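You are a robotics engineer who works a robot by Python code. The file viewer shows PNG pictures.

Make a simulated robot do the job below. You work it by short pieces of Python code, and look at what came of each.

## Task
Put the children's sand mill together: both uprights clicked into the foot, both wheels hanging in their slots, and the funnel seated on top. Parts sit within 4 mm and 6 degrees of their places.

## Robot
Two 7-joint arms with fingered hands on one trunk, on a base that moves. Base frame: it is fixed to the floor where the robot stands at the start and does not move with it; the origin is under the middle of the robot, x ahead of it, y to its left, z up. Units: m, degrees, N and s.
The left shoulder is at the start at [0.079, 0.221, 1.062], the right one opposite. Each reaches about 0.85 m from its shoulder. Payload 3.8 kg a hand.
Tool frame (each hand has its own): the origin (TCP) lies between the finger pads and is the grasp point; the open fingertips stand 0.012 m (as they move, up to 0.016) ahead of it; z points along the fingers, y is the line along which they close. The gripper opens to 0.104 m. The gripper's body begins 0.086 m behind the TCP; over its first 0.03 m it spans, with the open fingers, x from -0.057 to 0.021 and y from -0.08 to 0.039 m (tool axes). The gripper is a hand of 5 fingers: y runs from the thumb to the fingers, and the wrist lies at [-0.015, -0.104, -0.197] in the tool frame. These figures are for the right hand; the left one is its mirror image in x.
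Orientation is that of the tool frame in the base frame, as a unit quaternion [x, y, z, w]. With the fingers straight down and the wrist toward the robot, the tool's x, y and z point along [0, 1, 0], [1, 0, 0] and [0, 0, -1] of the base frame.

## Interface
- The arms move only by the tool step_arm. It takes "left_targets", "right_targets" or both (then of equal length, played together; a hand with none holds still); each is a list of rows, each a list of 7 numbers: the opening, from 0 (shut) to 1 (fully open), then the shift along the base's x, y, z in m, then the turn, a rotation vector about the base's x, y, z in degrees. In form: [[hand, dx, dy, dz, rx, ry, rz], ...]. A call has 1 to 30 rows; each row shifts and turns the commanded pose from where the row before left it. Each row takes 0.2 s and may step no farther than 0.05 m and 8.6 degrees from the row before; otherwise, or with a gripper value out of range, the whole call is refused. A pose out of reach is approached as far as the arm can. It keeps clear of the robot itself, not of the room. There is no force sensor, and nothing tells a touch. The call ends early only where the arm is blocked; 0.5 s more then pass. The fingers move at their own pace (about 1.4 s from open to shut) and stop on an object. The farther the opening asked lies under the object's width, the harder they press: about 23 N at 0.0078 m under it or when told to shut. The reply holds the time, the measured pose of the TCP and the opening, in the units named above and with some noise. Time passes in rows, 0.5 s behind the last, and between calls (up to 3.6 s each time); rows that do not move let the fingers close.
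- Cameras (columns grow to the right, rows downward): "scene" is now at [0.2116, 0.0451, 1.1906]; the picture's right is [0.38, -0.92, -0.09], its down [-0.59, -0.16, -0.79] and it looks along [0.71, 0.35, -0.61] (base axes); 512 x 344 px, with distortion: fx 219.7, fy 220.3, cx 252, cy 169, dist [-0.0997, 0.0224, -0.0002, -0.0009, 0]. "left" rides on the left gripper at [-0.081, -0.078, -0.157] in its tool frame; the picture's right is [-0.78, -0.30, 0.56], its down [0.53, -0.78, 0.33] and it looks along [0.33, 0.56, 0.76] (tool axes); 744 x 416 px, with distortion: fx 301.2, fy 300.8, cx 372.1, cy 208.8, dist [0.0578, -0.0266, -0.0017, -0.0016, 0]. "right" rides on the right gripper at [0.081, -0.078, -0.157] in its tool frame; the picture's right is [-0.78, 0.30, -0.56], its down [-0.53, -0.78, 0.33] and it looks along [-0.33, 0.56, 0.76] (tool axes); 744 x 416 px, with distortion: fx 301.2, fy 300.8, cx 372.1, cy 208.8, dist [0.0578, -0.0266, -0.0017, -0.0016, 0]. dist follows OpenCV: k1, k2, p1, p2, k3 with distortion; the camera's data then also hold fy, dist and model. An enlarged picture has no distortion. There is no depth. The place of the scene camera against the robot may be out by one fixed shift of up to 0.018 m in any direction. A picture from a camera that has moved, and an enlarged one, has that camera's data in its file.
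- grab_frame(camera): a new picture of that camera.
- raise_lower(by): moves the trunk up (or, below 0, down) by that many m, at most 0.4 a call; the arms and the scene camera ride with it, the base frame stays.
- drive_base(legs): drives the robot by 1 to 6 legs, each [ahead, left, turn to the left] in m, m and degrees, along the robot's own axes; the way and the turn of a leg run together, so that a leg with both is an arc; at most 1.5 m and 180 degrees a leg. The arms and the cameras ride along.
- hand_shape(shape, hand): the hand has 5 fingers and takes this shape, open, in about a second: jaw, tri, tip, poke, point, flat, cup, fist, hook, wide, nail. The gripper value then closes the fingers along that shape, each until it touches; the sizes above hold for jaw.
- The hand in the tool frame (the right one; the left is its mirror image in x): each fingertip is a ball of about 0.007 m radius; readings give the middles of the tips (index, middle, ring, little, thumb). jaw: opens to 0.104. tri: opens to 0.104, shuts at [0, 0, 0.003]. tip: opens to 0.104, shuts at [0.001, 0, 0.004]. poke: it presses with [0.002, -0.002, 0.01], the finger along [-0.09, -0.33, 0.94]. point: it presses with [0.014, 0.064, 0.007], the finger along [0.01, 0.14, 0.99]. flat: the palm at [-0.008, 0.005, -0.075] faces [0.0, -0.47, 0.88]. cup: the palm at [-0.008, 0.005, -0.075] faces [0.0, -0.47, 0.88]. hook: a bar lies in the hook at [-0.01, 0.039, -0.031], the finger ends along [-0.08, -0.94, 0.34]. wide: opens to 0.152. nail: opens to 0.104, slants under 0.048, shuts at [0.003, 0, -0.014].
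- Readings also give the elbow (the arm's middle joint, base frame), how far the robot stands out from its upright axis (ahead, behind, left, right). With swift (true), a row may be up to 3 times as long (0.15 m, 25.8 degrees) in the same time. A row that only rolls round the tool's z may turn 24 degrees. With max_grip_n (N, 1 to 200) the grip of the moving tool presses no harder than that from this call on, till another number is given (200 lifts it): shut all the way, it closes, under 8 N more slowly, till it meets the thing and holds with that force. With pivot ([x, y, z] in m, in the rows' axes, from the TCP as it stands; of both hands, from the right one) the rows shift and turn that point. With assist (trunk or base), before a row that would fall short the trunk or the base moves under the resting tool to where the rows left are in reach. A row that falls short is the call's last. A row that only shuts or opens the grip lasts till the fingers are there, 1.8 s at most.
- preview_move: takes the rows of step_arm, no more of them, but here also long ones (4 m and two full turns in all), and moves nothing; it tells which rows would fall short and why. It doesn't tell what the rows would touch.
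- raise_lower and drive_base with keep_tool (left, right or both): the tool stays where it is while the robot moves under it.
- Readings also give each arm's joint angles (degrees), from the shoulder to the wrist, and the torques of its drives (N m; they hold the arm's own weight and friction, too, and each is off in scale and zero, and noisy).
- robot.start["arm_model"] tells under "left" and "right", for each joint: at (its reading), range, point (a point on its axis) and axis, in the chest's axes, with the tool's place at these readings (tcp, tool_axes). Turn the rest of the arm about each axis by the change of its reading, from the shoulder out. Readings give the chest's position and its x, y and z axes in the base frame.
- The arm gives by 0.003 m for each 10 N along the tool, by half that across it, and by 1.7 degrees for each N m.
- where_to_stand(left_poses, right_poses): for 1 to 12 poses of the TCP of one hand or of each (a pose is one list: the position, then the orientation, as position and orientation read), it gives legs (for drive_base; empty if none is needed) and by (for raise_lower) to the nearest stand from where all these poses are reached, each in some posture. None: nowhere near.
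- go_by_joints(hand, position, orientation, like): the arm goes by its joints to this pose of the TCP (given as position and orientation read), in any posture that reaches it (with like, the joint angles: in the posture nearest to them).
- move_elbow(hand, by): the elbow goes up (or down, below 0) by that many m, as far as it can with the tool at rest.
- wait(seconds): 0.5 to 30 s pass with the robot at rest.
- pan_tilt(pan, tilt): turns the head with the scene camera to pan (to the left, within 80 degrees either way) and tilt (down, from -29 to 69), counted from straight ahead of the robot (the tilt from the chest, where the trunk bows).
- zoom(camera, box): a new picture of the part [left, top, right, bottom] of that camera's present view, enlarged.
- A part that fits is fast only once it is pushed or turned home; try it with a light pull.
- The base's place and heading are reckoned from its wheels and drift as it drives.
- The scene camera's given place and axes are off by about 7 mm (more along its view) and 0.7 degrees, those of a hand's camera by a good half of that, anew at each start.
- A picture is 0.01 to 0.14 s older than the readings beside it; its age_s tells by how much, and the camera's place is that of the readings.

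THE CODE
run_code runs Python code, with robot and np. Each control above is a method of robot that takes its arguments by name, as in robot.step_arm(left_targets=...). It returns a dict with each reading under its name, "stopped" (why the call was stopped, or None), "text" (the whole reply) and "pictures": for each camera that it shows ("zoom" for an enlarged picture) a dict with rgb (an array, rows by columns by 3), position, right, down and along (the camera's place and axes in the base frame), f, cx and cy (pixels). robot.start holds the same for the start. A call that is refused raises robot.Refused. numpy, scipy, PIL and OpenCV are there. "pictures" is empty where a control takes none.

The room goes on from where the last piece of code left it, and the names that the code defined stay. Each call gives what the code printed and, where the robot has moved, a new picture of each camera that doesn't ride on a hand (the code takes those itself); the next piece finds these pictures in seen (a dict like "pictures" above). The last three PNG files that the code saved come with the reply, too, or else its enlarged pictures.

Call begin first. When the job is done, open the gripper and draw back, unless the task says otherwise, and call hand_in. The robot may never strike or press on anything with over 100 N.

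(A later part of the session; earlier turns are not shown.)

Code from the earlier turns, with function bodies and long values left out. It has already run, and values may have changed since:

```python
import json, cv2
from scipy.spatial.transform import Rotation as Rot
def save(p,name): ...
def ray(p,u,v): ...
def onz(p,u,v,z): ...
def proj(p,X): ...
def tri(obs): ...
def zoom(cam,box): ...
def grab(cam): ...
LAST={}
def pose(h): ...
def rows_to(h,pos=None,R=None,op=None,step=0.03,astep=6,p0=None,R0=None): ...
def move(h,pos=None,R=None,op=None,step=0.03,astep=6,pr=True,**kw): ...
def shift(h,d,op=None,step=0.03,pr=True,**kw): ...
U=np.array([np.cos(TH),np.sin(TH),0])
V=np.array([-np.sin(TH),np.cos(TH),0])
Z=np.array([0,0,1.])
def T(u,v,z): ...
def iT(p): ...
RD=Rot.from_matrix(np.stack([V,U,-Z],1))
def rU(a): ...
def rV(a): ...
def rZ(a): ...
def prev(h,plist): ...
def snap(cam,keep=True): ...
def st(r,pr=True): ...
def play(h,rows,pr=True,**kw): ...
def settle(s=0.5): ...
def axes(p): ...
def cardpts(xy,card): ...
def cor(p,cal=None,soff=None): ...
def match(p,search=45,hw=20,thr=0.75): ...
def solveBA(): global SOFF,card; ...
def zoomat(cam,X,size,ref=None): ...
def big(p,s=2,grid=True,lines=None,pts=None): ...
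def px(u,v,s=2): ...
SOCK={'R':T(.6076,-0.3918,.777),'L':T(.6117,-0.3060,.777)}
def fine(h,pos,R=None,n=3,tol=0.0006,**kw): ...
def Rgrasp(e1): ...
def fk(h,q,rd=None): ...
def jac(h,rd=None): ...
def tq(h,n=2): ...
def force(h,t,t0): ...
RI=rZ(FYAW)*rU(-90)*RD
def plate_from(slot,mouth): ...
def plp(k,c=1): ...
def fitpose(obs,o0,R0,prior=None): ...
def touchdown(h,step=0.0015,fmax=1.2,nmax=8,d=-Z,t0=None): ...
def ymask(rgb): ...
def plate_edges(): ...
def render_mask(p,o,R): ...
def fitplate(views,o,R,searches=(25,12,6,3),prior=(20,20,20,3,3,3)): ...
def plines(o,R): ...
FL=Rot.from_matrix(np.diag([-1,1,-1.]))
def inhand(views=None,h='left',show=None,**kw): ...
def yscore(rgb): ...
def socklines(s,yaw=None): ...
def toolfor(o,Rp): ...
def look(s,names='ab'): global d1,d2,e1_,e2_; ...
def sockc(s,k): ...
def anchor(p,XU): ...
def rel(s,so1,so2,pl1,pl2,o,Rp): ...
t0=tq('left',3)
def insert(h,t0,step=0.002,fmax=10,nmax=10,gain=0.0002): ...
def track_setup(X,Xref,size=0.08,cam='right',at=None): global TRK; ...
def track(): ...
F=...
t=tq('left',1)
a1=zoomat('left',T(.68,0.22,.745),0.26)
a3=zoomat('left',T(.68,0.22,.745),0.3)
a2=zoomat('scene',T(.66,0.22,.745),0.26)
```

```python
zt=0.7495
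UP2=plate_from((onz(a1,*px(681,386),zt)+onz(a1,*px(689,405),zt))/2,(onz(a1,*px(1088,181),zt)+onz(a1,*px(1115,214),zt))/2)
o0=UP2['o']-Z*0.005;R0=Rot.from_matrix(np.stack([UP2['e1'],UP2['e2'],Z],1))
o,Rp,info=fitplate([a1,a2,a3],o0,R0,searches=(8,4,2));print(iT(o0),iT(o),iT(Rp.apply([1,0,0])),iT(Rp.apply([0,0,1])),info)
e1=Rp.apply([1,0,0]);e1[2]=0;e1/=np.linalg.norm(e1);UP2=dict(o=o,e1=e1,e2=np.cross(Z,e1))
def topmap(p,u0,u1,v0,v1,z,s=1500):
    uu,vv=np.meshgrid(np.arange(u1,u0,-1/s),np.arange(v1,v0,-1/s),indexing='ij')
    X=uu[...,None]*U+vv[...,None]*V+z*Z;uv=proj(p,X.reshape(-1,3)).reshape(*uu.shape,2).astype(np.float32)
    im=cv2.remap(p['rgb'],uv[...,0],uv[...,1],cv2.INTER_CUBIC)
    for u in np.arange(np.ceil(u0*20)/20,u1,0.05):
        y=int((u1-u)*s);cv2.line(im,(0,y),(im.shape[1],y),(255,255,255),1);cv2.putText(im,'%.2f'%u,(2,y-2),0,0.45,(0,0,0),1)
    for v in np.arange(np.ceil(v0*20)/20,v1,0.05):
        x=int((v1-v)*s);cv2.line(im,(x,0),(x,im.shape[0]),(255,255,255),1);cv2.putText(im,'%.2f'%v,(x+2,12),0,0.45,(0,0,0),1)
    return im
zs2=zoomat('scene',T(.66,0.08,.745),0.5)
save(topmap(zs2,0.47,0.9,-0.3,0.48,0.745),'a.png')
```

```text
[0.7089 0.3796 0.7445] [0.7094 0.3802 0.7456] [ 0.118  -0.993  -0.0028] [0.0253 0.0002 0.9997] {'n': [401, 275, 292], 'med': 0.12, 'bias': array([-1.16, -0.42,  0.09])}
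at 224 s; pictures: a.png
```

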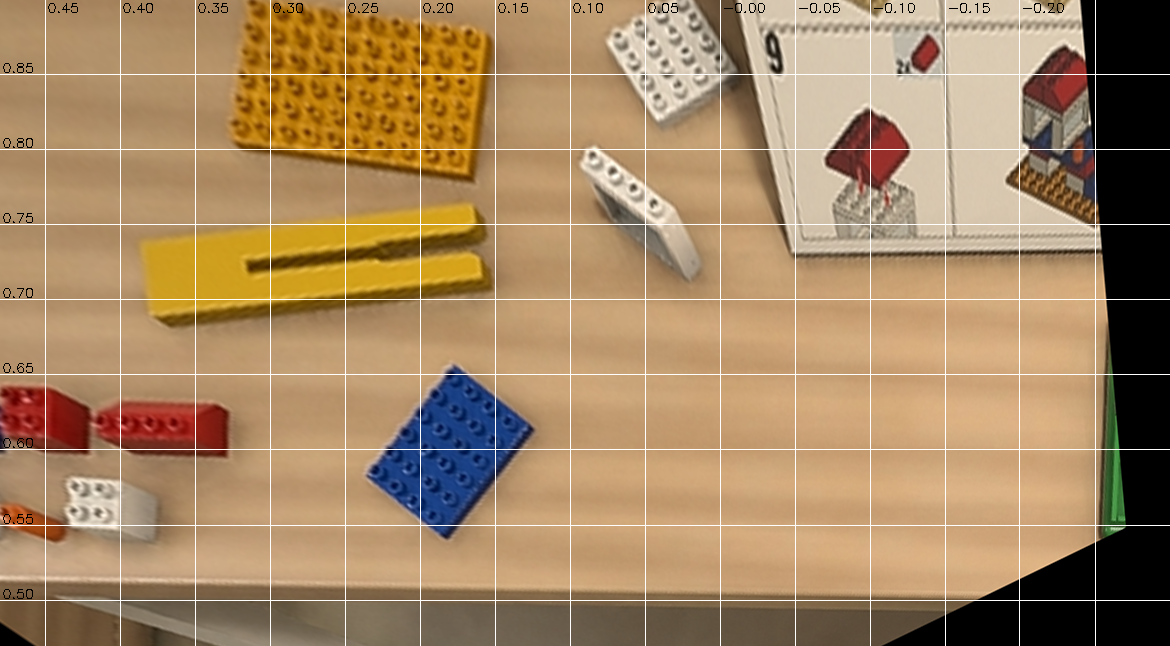

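```python
OBST={'orange':[(0.78,0.165),(0.80,0.328),(0.9,0.32),(0.88,0.15)],'blue':[(0.657,0.18),(0.612,0.123),(0.54,0.182),(0.583,0.238)],'window':[(0.71,0.024),(0.72,0.01),(0.775,0.055),(0.762,0.072)],'card':[(0.728,-0.045),(0.728,-0.47),(0.9,-0.47),(0.9,-0.045)],'red':[(0.595,0.327),(0.632,0.327),(0.632,0.42),(0.595,0.42)],'foot':[(0.535,-0.25),(0.69,-0.25),(0.69,-0.45),(0.535,-0.45)]}
def samp(P,n=25):
    P=np.array(P);return np.vstack([np.linspace(P[i],P[(i+1)%len(P)],n) for i in range(len(P))])
from scipy.spatial.distance import cdist
def clear(u,v,yaw):
    a=np.radians(yaw);e1=np.array([np.sin(a),-np.cos(a)]);e2=np.array([np.cos(a),np.sin(a)]);c=np.array([u,v])
    pl=samp([c+e1*i+e2*j for i,j in((-.165,-.025),(-.165,.025),(.065,.025),(.065,-.025))],60)
    hd=samp([c+e1*i+e2*j for i,j in((.016,-.045),(-.012,-.045),(-.055,.02),(-.055,.05),(.016,.05))])
    return {k:(cdist(pl,samp(P)).min(),cdist(hd,samp(P)).min()) for k,P in OBST.items()}
PATH=[(0.728,0.221,6.8),(0.718,0.19,0),(0.705,0.145,-10),(0.675,0.09,-22),(0.635,0.035,-32),(0.58,-0.05,-40),(0.535,-0.10,-60),(0.475,-0.13,-90)]
for a,b in zip(PATH[:-1],PATH[1:]):
    cs=[clear(*x) for x in np.linspace(a,b,8)]
    print(b,{k:tuple(int(1000*min(c[k][j] for c in cs)) for j in(0,1)) for k in OBST})
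prev('left',[(T(.728,.221,.82),rZ(6.8)*RD)]+[(T(u,v,.752),rZ(y)*RD) for u,v,y in PATH])
```

```text
(0.718, 0.19, 0) {'orange': (20, 6), 'blue': (36, 16), 'window': (56, 102), 'card': (170, 219), 'red': (51, 108), 'foot': (375, 424)}
(0.705, 0.145, -10) {'orange': (37, 13), 'blue': (28, 9), 'window': (33, 49), 'card': (122, 165), 'red': (61, 126), 'foot': (327, 375)}
(0.675, 0.09, -22) {'orange': (28, 19), 'blue': (23, 14), 'window': (26, 20), 'card': (84, 102), 'red': (78, 161), 'foot': (270, 307)}
(0.635, 0.035, -32) {'orange': (28, 57), 'blue': (25, 23), 'window': (32, 15), 'card': (84, 71), 'red': (110, 205), 'foot': (216, 244)}
(0.58, -0.05, -40) {'orange': (36, 132), 'blue': (33, 53), 'window': (27, 18), 'card': (85, 67), 'red': (155, 257), 'foot': (134, 155)}
(0.535, -0.1, -60) {'orange': (128, 238), 'blue': (61, 140), 'window': (10, 83), 'card': (38, 74), 'red': (237, 341), 'foot': (105, 98)}
(0.475, -0.13, -90) {'orange': (197, 316), 'blue': (130, 199), 'window': (48, 161), 'card': (38, 120), 'red': (324, 388), 'foot': (95, 70)}
every row is in reach
at 224 s; pictures: scene
```

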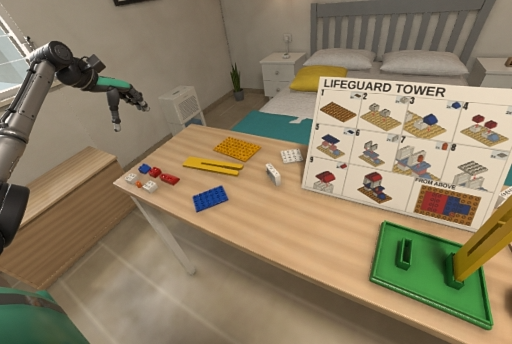

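```python
PATH=[(0.728,0.221,6.8),(0.720,0.19,0),(0.706,0.145,-10),(0.674,0.09,-22),(0.63,0.033,-32),(0.57,-0.05,-38),(0.525,-0.11,-55),(0.474,-0.13,-90)]
g0=UP2['o']+0.160*UP2['e1'];g0[2]=0.81;RG=Rgrasp(UP2['e1'])
move('left',g0,RG,op=0.62)
g0[2]=0.770;move('left',g0,RG,step=0.012);fine('left',g0,RG,n=2,tol=0.0012)
p,R=pose('left');c1=zoomat('left',p,0.14);save(big(c1),'a.png')
g0[2]=0.758;move('left',g0,RG,step=0.006);t0=tq('left')
touchdown('left',nmax=6,t0=t0)
shift('left',[0,0,0.0007],op=0.56,pr=False)
shift('left',[0,0,0],op=0.0,pr=False,max_grip_n=6);t=tq('left')
print(LAST['left_gripper_width'],force('left',t,t0).round(1),np.round(np.array(LAST['left_fingertips'])*1000,1).tolist())
p,R=pose('left');c2=zoomat('left',p,0.14)
save(big(c2),'b.png')
```

```text
left uvz [0.7298 0.2214 0.8134] rot/RD [ 0.3 -0.   6.8] w 0.0643 q [52.3, 59.2, -24.2, 80.6, 55.6, -66.3, 11.6]
  !! pos err [0.0011 0.001  0.0034]
  left uvz [0.7279 0.2229 0.7669] rot/RD [-0.3 -0.2  6.9] w 0.0643 q [47.8, 58.0, -24.4, 78.5, 55.0, -60.4, 11.0]
  !! pos err [-0.0013  0.001  -0.0031]
  fine left [0.7282 0.222  0.7698] err mm [-0.1  0.7 -0.2] [0.2  0.11 0.08] w 0.0643
  left uvz [0.7276 0.2218 0.7587] rot/RD [-0.3  0.   6.2] w 0.0643 q [47.2, 57.4, -24.5, 77.6, 55.2, -59.3, 10.0]
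    [0.7271 0.2215 0.7563] [-0.4  0.1  0.6]
    [0.7275 0.2209 0.7552] [-0.3  0.2  0.5]
    [0.7267 0.2217 0.7534] [-0.3 -0.   0.3]
    [0.7265 0.2222 0.7522] [0.2 0.3 0.6]
    [0.7267 0.2222 0.7518] [0.4 0.4 2.7]
0.0461 [-0.2  0.3  1.3] [[-5.8, 30.8, 3.3], [10.9, 31.2, 3.7], [27.3, 30.3, 0.4], [41.8, 27.3, -11.9], [-1.3, -29.2, 3.2]]
at 239 s; pictures: scene, a.png, b.png
```

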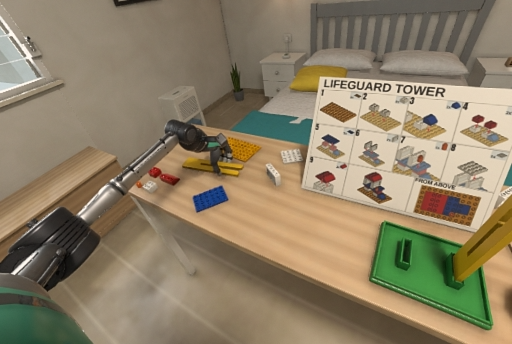

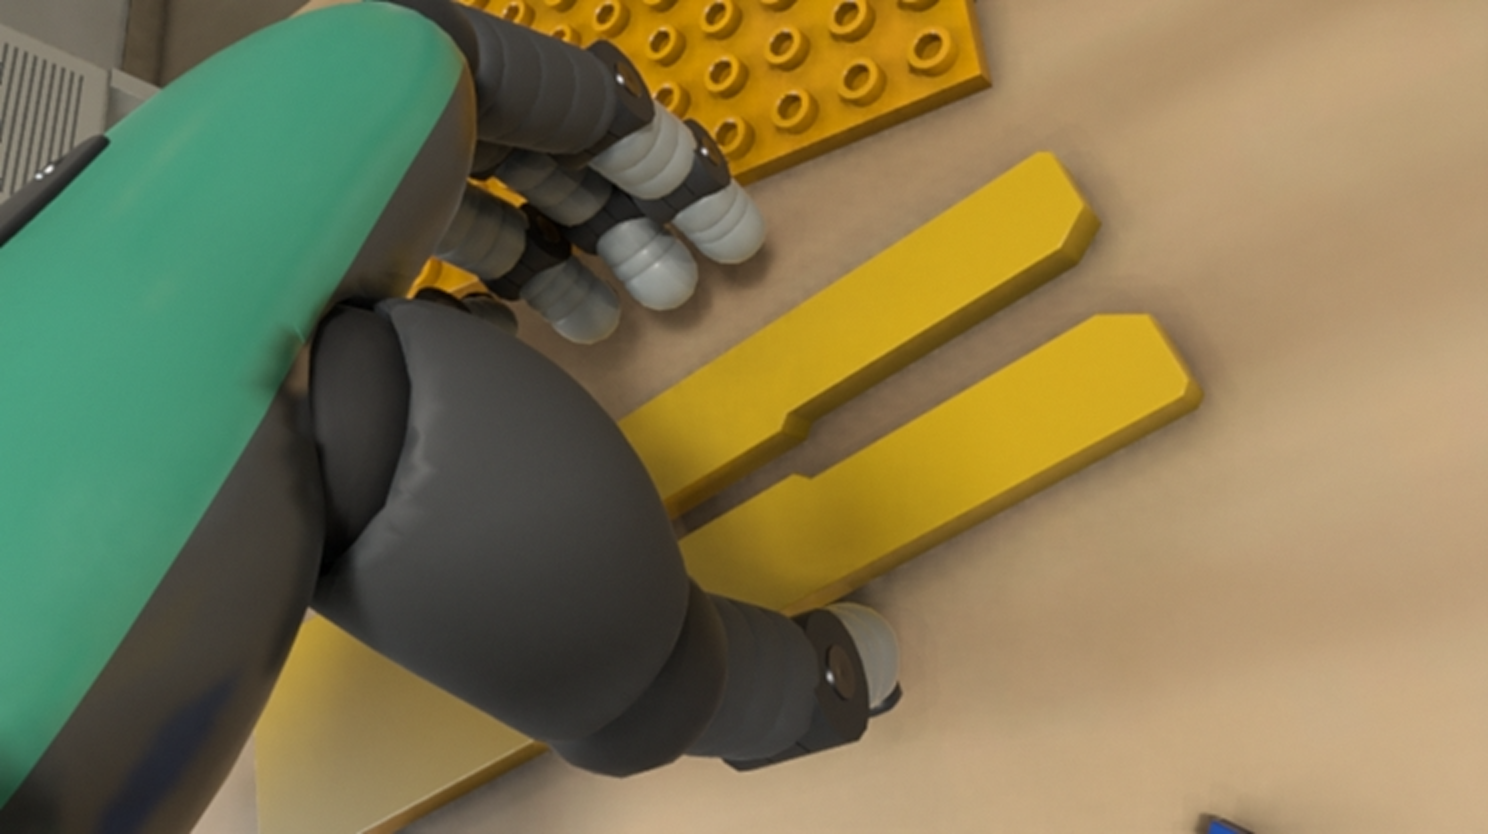

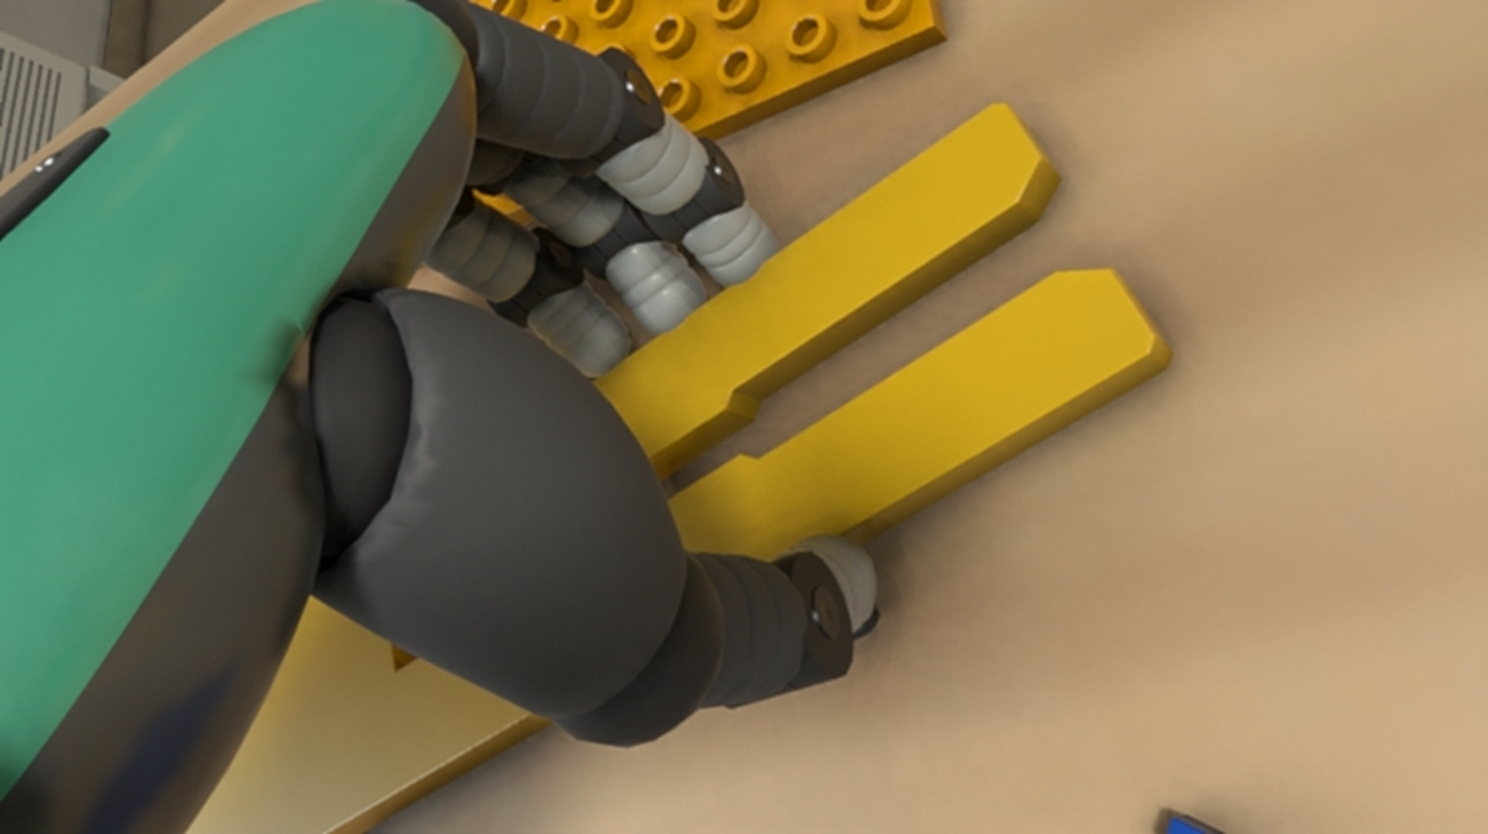

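```python
shift('left',[0,0,0.002],pr=False)
ims=[]
for u,v,y in PATH[1:5]:
    move('left',T(u,v,0.7537),rZ(y)*RD,step=0.012,astep=3)
    ims.append(snap('left',False)['rgb'])
    if LAST['left_gripper_width']<0.041: print('grip changed');break
ims+=[ims[0]*0]*(4-len(ims))
save(np.vstack([np.hstack(ims[:2]),np.hstack(ims[2:])]),'a.png')
```

```text
left uvz [0.7208 0.1894 0.7544] rot/RD [-0.  -0.3  0.2] w 0.0463 q [44.9, 57.7, -24.6, 82.3, 56.8, -59.0, 7.6]
  left uvz [0.7066 0.1477 0.7534] rot/RD [ 0.1  0.4 -9.9] w 0.0463 q [42.8, 58.3, -24.9, 87.9, 61.2, -59.3, 1.5]
  left uvz [0.6741 0.0866 0.754 ] rot/RD [ -0.5  -0.1 -22. ] w 0.0463 q [37.6, 60.9, -24.3, 98.3, 66.2, -58.5, -3.3]
  !! pos err [ 0.0022 -0.0026  0.0003]
  left uvz [0.6287 0.0343 0.7551] rot/RD [  0.1  -0.2 -32.1] w 0.0463 q [32.4, 65.7, -25.0, 110.2, 68.9, -56.3, -4.0]
at 244 s; pictures: scene, a.png
```

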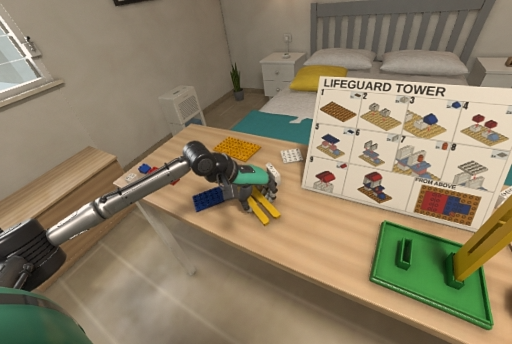

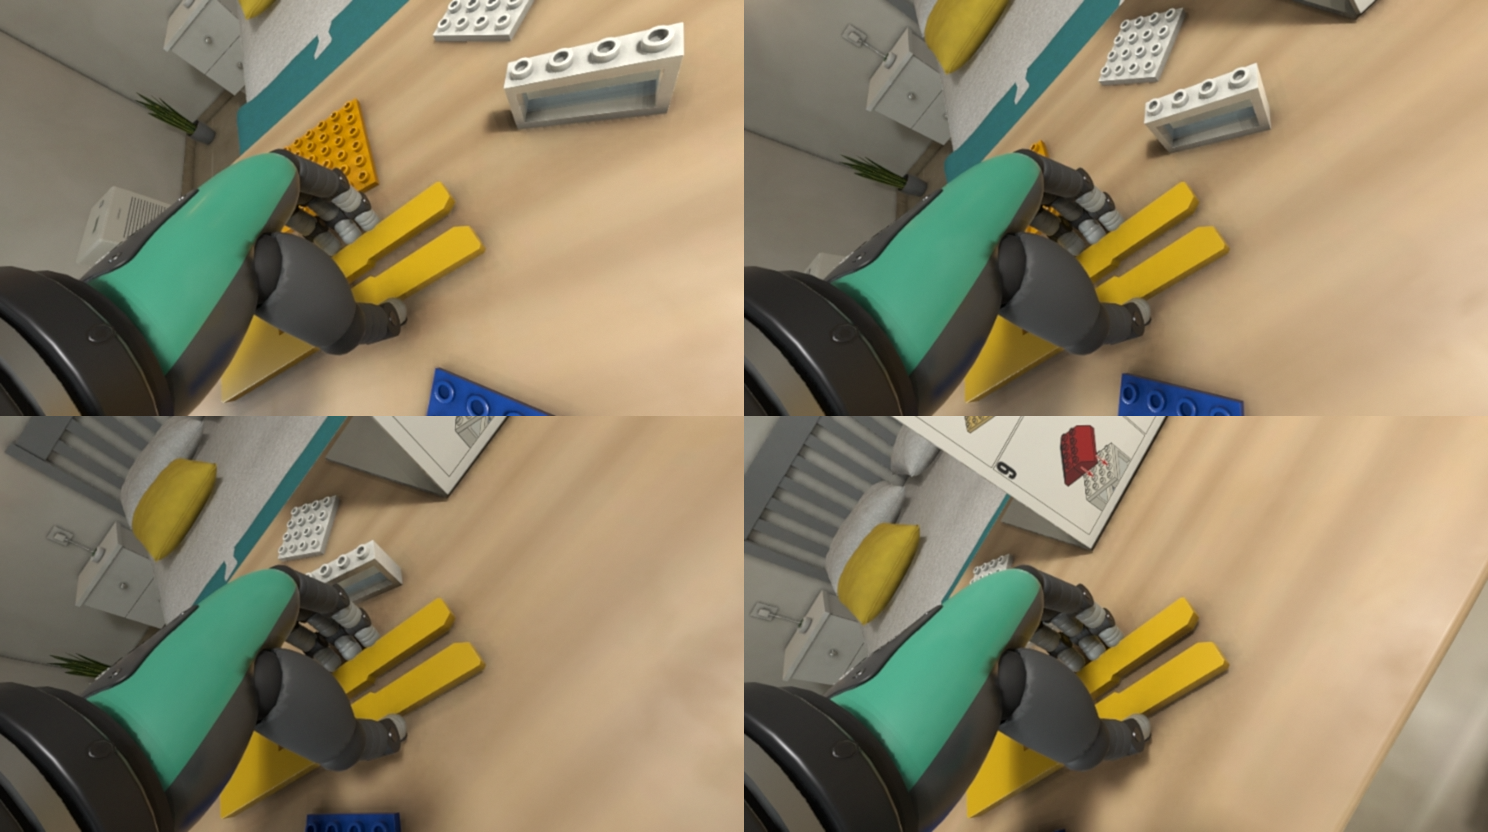

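```python
for u,v,y in PATH[5:]:
    move('left',T(u,v,0.7535),rZ(y)*RD,step=0.012,astep=3)
    if LAST['left_gripper_width']<0.041: print('grip changed');break
st(robot.pan_tilt(pan=0,tilt=28),False);settle()
p,R=pose('left');c1=zoomat('left',p,0.16);c2=zoomat('scene',p+0.03*U,0.3)
INH=dict(o=np.array([0.163,0,0.007]),R=FL);inhand([c1,c2],show=['a.png','b.png'],searches=(12,6,3))
```

```text
left uvz [ 0.5697 -0.05    0.7545] rot/RD [  0.    0.  -37.8] w 0.0454 q [29.4, 64.4, -28.1, 124.9, 59.5, -58.5, 6.6]
  left uvz [ 0.5277 -0.1099  0.7556] rot/RD [  0.3  -0.1 -55.2] w 0.0457 q [32.5, 60.2, -33.6, 129.5, 63.0, -61.9, -4.8]
  !! pos err [0.002  0.0017 0.0021]
  left uvz [ 0.4719 -0.1314  0.7495] rot/RD [  0.1   0.2 -90. ] w 0.0454 q [36.3, 58.2, -37.8, 127.5, 83.1, -69.9, -40.7]
  !! pos err [-0.0008 -0.0024 -0.004 ]
t 253.6 w 0.0454 base in tool [160.4  -4.6   1.4] pt160 [0.6 0.7 7.5] rot [ 0.19  2.21 -1.89] {'n': [151, 244], 'med': 0.23, 'bias': array([-1.12, -0.66])}
at 254 s; pictures: scene, a.png, b.png
```

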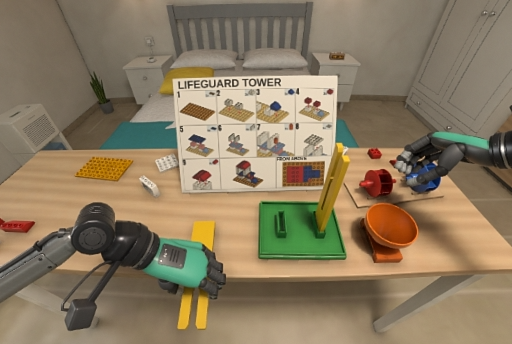

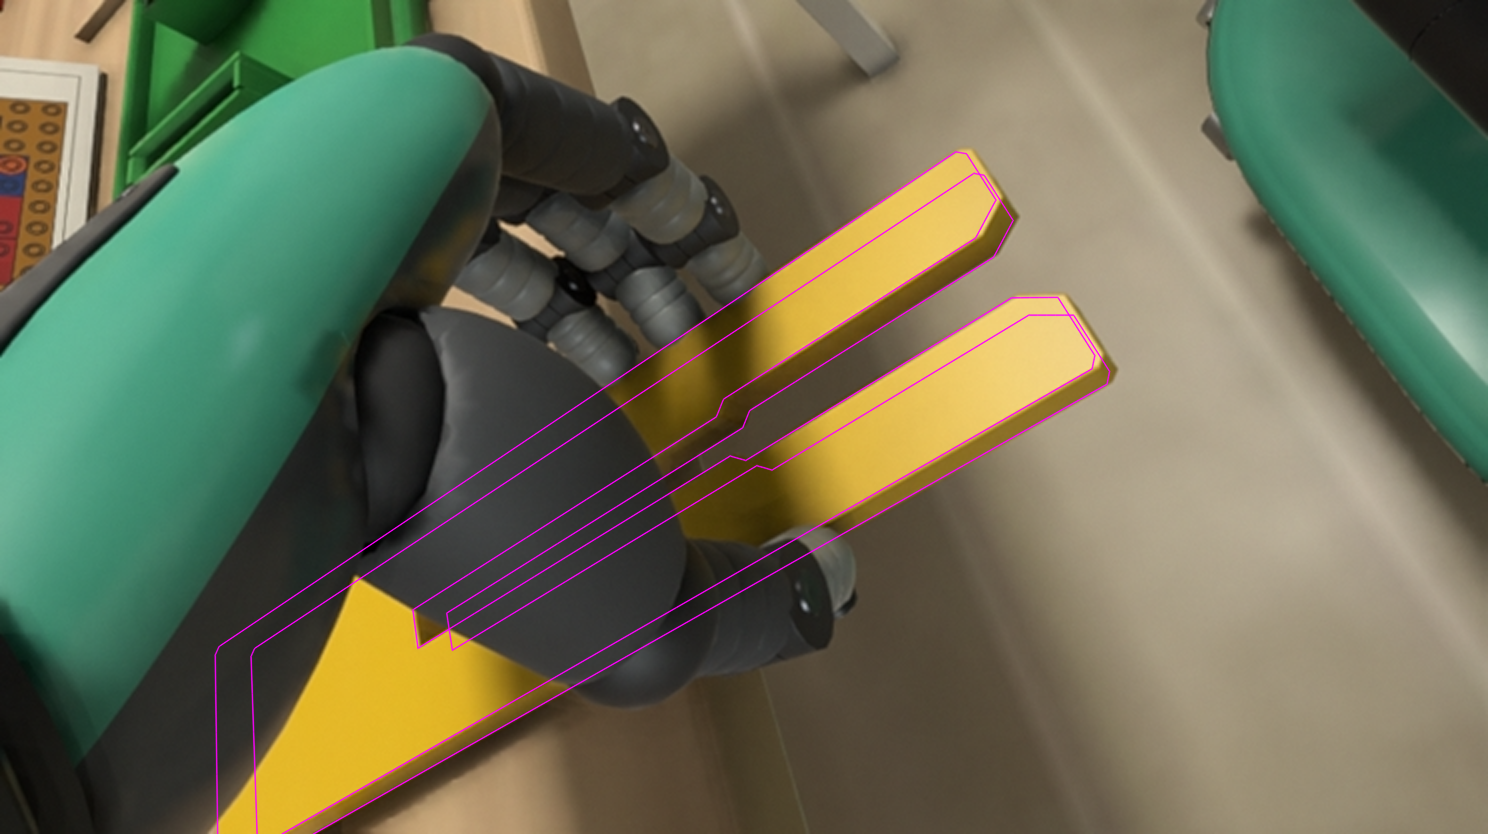

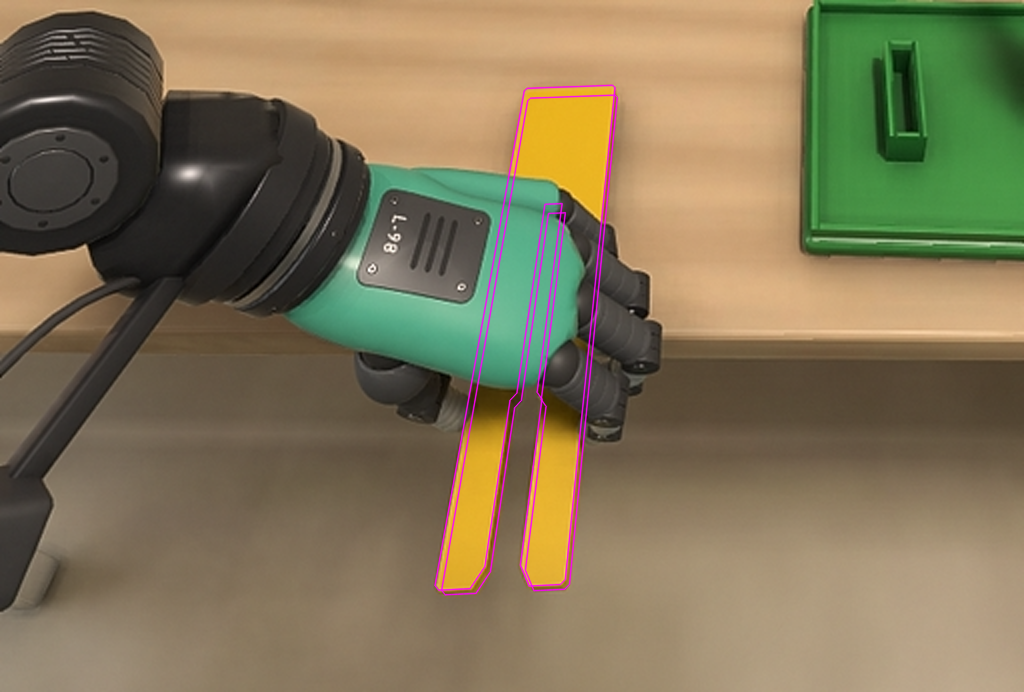

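```python
shift('left',[0,0,0.002],pr=False)
shift('left',[0,0,0],op=0.6,pr=False);t0=tq('left')
move('left',T(.472,-0.1305,0.7465),rZ(-90)*RD,step=0.003);fine('left',T(.472,-0.1305,0.7465),rZ(-90)*RD,n=2,tol=0.0012);t=tq('left');print(force('left',t,t0).round(1))
shift('left',[0,0,0],op=0.0,pr=False,max_grip_n=18);t=tq('left',1)
print(LAST['left_gripper_width'],force('left',t,t0).round(1),np.round(np.array(LAST['left_fingertips'])*1000,1).tolist())
p,R=pose('left');c1=zoomat('left',p,0.16);c2=zoomat('scene',p+0.03*U,0.3)
INH=dict(o=np.array([0.161,0,0.003]),R=FL);inhand([c1,c2],searches=(12,6,3));save(big(c1),'a.png')
```

```text
left uvz [ 0.4724 -0.132   0.7458] rot/RD [ -0.5  -0.2 -90. ] w 0.0636 q [35.6, 58.1, -37.9, 126.9, 83.1, -69.2, -41.6]
  fine left [ 0.4729 -0.1287  0.7472] err mm [0.9 1.8 0.7] [ 0.07 -0.15 -0.04] w 0.0636
[0.1 0.  0.1]
0.0423 [ 0.3 -0.3 -0.7] [[-5.7, 27.7, 4.4], [10.5, 27.9, 4.1], [26.6, 26.4, -0.4], [43.2, 23.8, -12.1], [-0.2, -31.0, 3.0]]
t 262.4 w 0.0423 base in tool [159.7  -7.1   5.3] pt160 [-0.1  0.4  3.8] rot [ 0.38 -0.55 -2.7 ] {'n': [162, 252], 'med': 0.23, 'bias': array([-1.14, -0.57])}
at 262 s; pictures: scene, a.png
```

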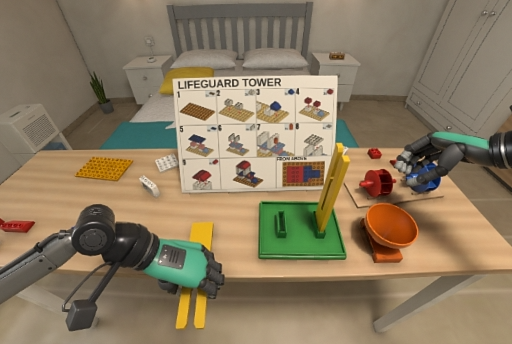

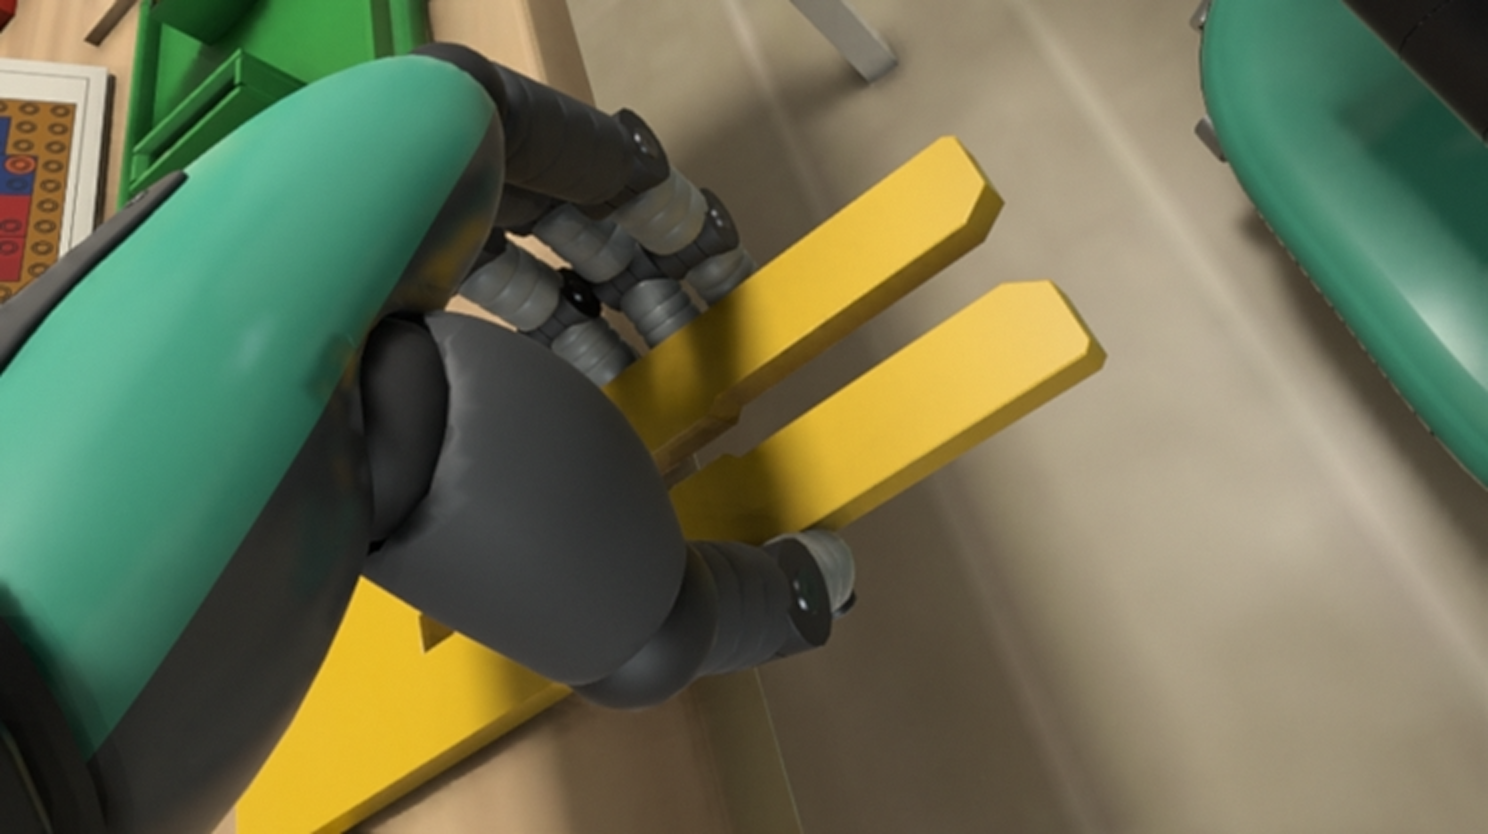

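```python
RV=(T(.49,-0.55,.89),rU(35)*RD)
if prev('right',[RV]): move('right',*RV)
shift('left',[0,0,0.014],step=0.005,pr=False)
shift('left',0.05*U,step=0.015)
if LAST['left_gripper_width']>0.039:
    move('left',T(.55,-0.13,0.81),rZ(-55)*RD,step=0.02,astep=6,pr=False)
    move('left',T(.58,-0.12,0.85),rZ(-20)*rU(-15)*RD,step=0.02,astep=6)
if LAST['left_gripper_width']>0.039:
    move('left',T(.60,-0.20,0.97),RI,step=0.02,astep=5);settle()
b1=zoomat('right',T(.612,-0.33,.77),0.14)
b2=zoomat('scene',T(.612,-0.345,.77),0.11)
save(big(b1),'a.png');save(big(b2),'b.png')
```

```text
every row is in reach
  right uvz [ 0.4865 -0.5497  0.8908] rot/RD [34.9 -0.1 -0.1] w 0.0322 q [112.2, 119.6, -99.9, 135.2, 107.6, -46.2, 18.9]
  !! pos err [-0.003  -0.0019  0.0008]
  left uvz [ 0.5231 -0.1294  0.7607] rot/RD [ -0.2   0.1 -90. ] w 0.0425 q [44.0, 51.7, -39.1, 117.0, 85.2, -75.0, -44.5]
  left uvz [ 0.5814 -0.1198  0.8497] rot/RD [-14.6   2.7 -20.2] w 0.0423 q [44.1, 52.4, -28.1, 127.4, 59.6, -76.0, 35.2]
  left uvz [ 0.6002 -0.1993  0.9685] rot/RD [-90.1   2.5  -2.2] w 0.0422 q [19.8, 31.0, -8.8, 123.7, 85.4, -40.3, 49.4]
at 274 s; pictures: scene, a.png, b.png
```

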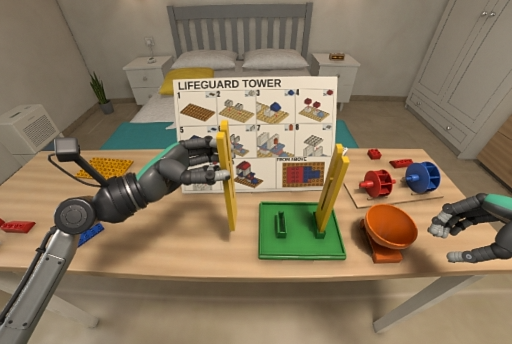

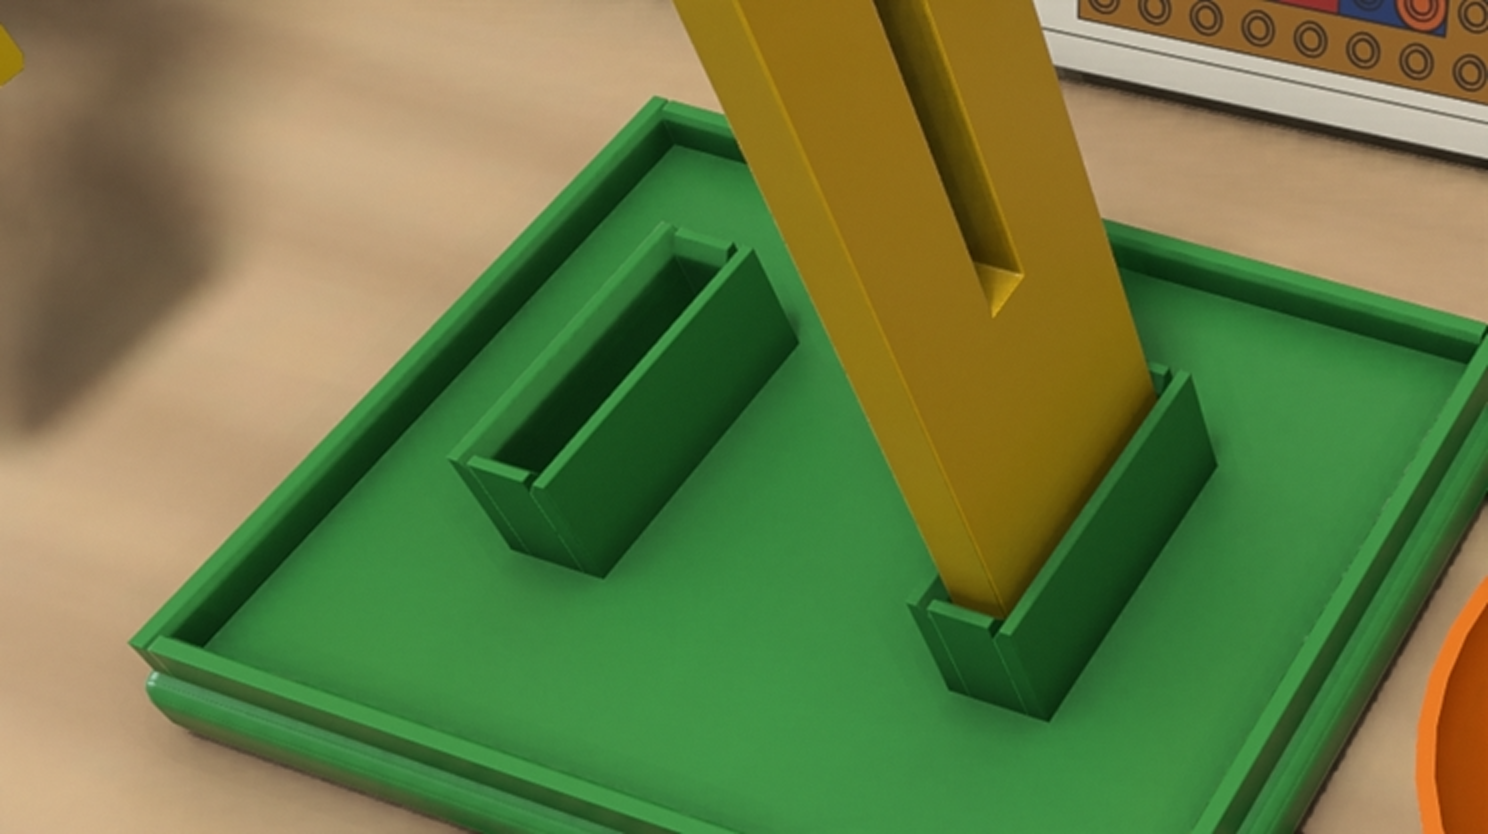

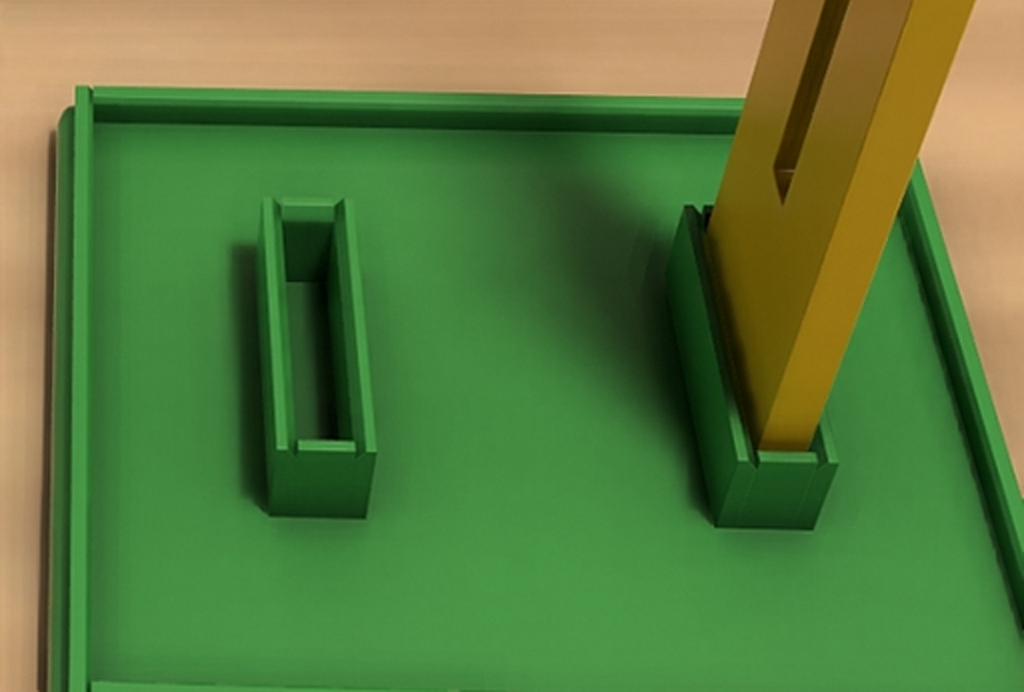

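```python
pts={'L_FL':((664,223),(263,198)),'L_FR':((753,249),(352,199)),'L_NL':((448,459),(275,449)),'L_NR':((545,490),(376,452)),'R_NL':((906,602),(738,461)),'R_NR':((1013,636),(838,463)),'L_NRb':((604,577),(366,518)),'R_NRb':((1049,720),(814,529)),'slotN':(None,None)}
Q={}
for k,(a,b) in pts.items():
    if a is None: continue
    X,e=tri([(b1,*px(*a)),(b2,*px(*b))]);Q[k]=X;print(k,iT(X),e)
SOCK['L']=np.mean([Q[k] for k in('L_FL','L_FR','L_NL','L_NR')],0)
d=iT(Q['L_NL']+Q['L_NR']-Q['R_NL']-Q['R_NR']);d2_=iT(Q['L_FL']+Q['L_FR']-Q['L_NL']-Q['L_NR'])
print(np.degrees(np.arctan2(-d[0],d[1])),np.degrees(np.arctan2(d2_[1],d2_[0])),iT(SOCK['L']))
FYAW=float(np.degrees(np.arctan2(-d[0],d[1]))*0.6+0.4*np.degrees(np.arctan2(d2_[1],d2_[0])))
SOCK['R']=SOCK['L']-rZ(FYAW).apply(V)*0.0859
RPT=Rot.from_matrix(np.stack([Z,rZ(FYAW).apply(U),rZ(FYAW).apply(V)],1))
pt,Rt=toolfor(SOCK['L']+Z*0.028,RPT)
move('left',pt,Rt,step=0.02);settle()
p,R=pose('left')
d1=zoomat('scene',SOCK['L']+Z*0.125,0.23);d2=zoomat('right',SOCK['L']+Z*0.10,0.25);d3=zoomat('left',p-0.04*Z,0.2)
o,Rp=inhand([d1,d2,d3]);o,Rp=inhand([d1,d2,d3],searches=(8,4,2))
print('base vs socket',iT(o-SOCK['L'])*1000,'tilt',iT((Rp*RPT.inv()).as_rotvec(degrees=True)))
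for v,n in zip((d1,d2),'abc'): save(big(v,lines=plines(o,Rp)+socklines(SOCK['R'])+socklines(SOCK['L'])),n+'.png')
```

```text
L_FL [ 0.6417 -0.3008  0.7784] [0.0005, 0.0005]
L_FR [ 0.6411 -0.3189  0.7783] [0.0004, 0.0004]
L_NL [ 0.5837 -0.2979  0.7779] [0.0004, 0.0004]
L_NR [ 0.5829 -0.3167  0.778 ] [0.0004, 0.0004]
R_NL [ 0.58   -0.3837  0.7785] [0.0006, 0.0006]
R_NR [ 0.5796 -0.4022  0.7779] [0.0005, 0.0005]
L_NRb [ 0.5828 -0.3169  0.7551] [0.0006, 0.0006]
R_NRb [ 0.5793 -0.4023  0.7555] [0.0006, 0.0006]
-2.314325185998667 -2.482924507263613 [ 0.6123 -0.3086  0.7782]
  left uvz [ 0.6109 -0.3053  0.9638] rot/RD [-89.6  -0.5  -3.8] w 0.0414 q [27.7, 18.7, -24.3, 119.5, 61.0, -35.6, 59.0]
t 275.8 w 0.0414 base in tool [158.6  -6.3   2.5] pt160 [-1.3 -1.7  1.7] rot [ 0.63 -0.29 -1.65] {'n': [147, 240, 182], 'med': 0.34, 'bias': array([ 0.12, -1.46, -1.27])}
t 275.8 w 0.0414 base in tool [158.6  -6.3   2.6] pt160 [-1.3 -1.6  1.8] rot [ 0.68 -0.31 -1.67] {'n': [139, 214, 149], 'med': 0.27, 'bias': array([ 0.09, -1.4 , -1.12])}
base vs socket [-0.7048  2.1158 26.9937] tilt [ 0.172  -0.8981 -0.37  ]
at 276 s; pictures: scene, a.png, b.png
```

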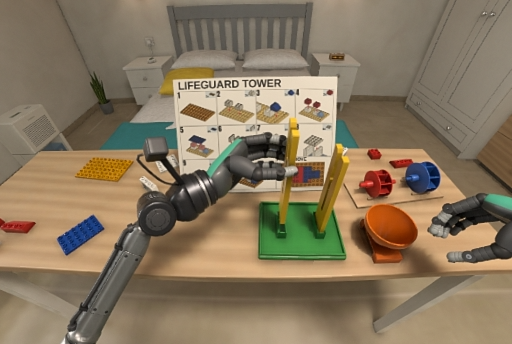

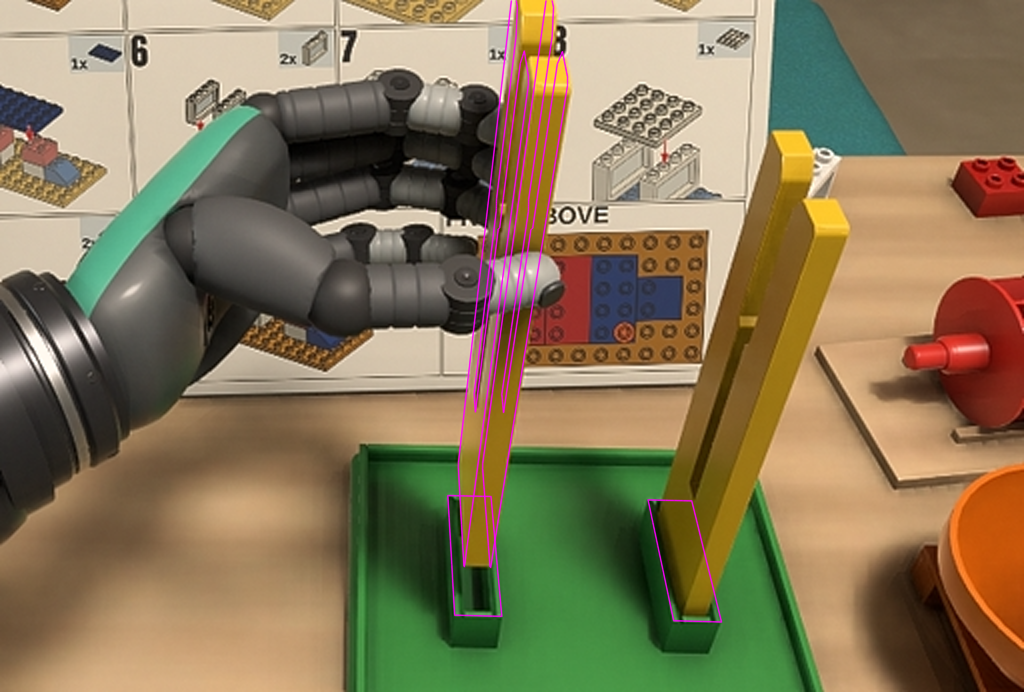

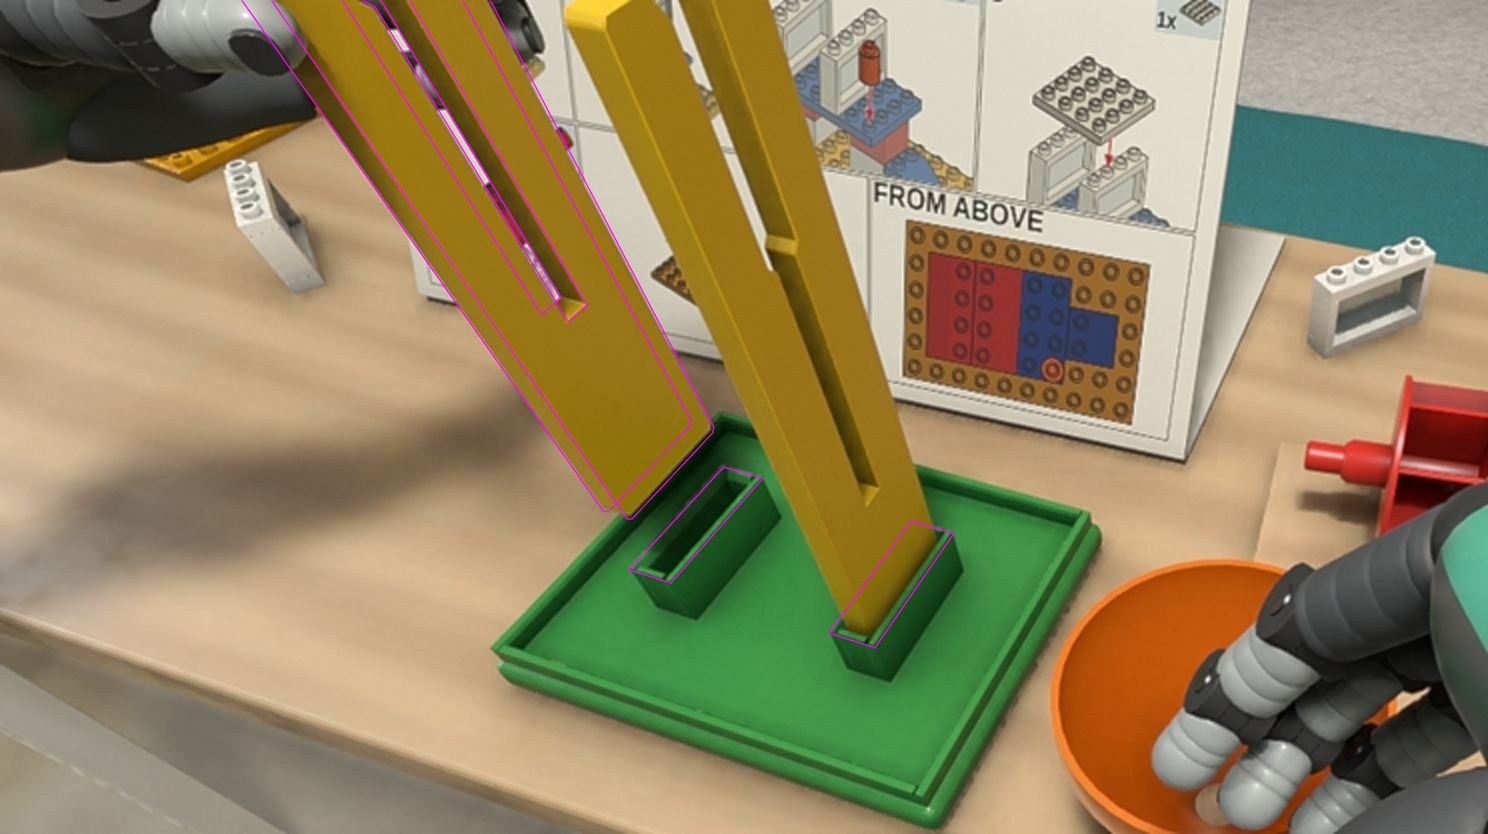

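```python
pt,Rt=toolfor(SOCK['L']+Z*0.005,RPT)
move('left',pt,Rt,step=0.01);settle()
o,Rp=look(SOCK['L'])
save(big(e1_,lines=plines(o,Rp)+socklines(SOCK['L'])),'a.png');save(big(e2_,lines=plines(o,Rp)+socklines(SOCK['L'])),'b.png')
```

```text
left uvz [ 0.6135 -0.3077  0.9442] rot/RD [-89.6   0.   -2.6] w 0.0414 q [26.2, 18.7, -25.2, 117.7, 61.9, -33.5, 56.8]
t 277.4 w 0.0414 base in tool [161.   -6.4   2.5] pt160 [ 1.1 -2.7  2.2] rot [ 0.91 -0.12 -1.33] {'n': [163, 210, 169], 'med': 0.24, 'bias': array([ 0.16, -1.4 , -1.25])}
base vs socket [-0.8 -0.4  5.7] tilt [ 0.33 -0.27 -0.13]
at 277 s; pictures: scene, a.png, b.png
```

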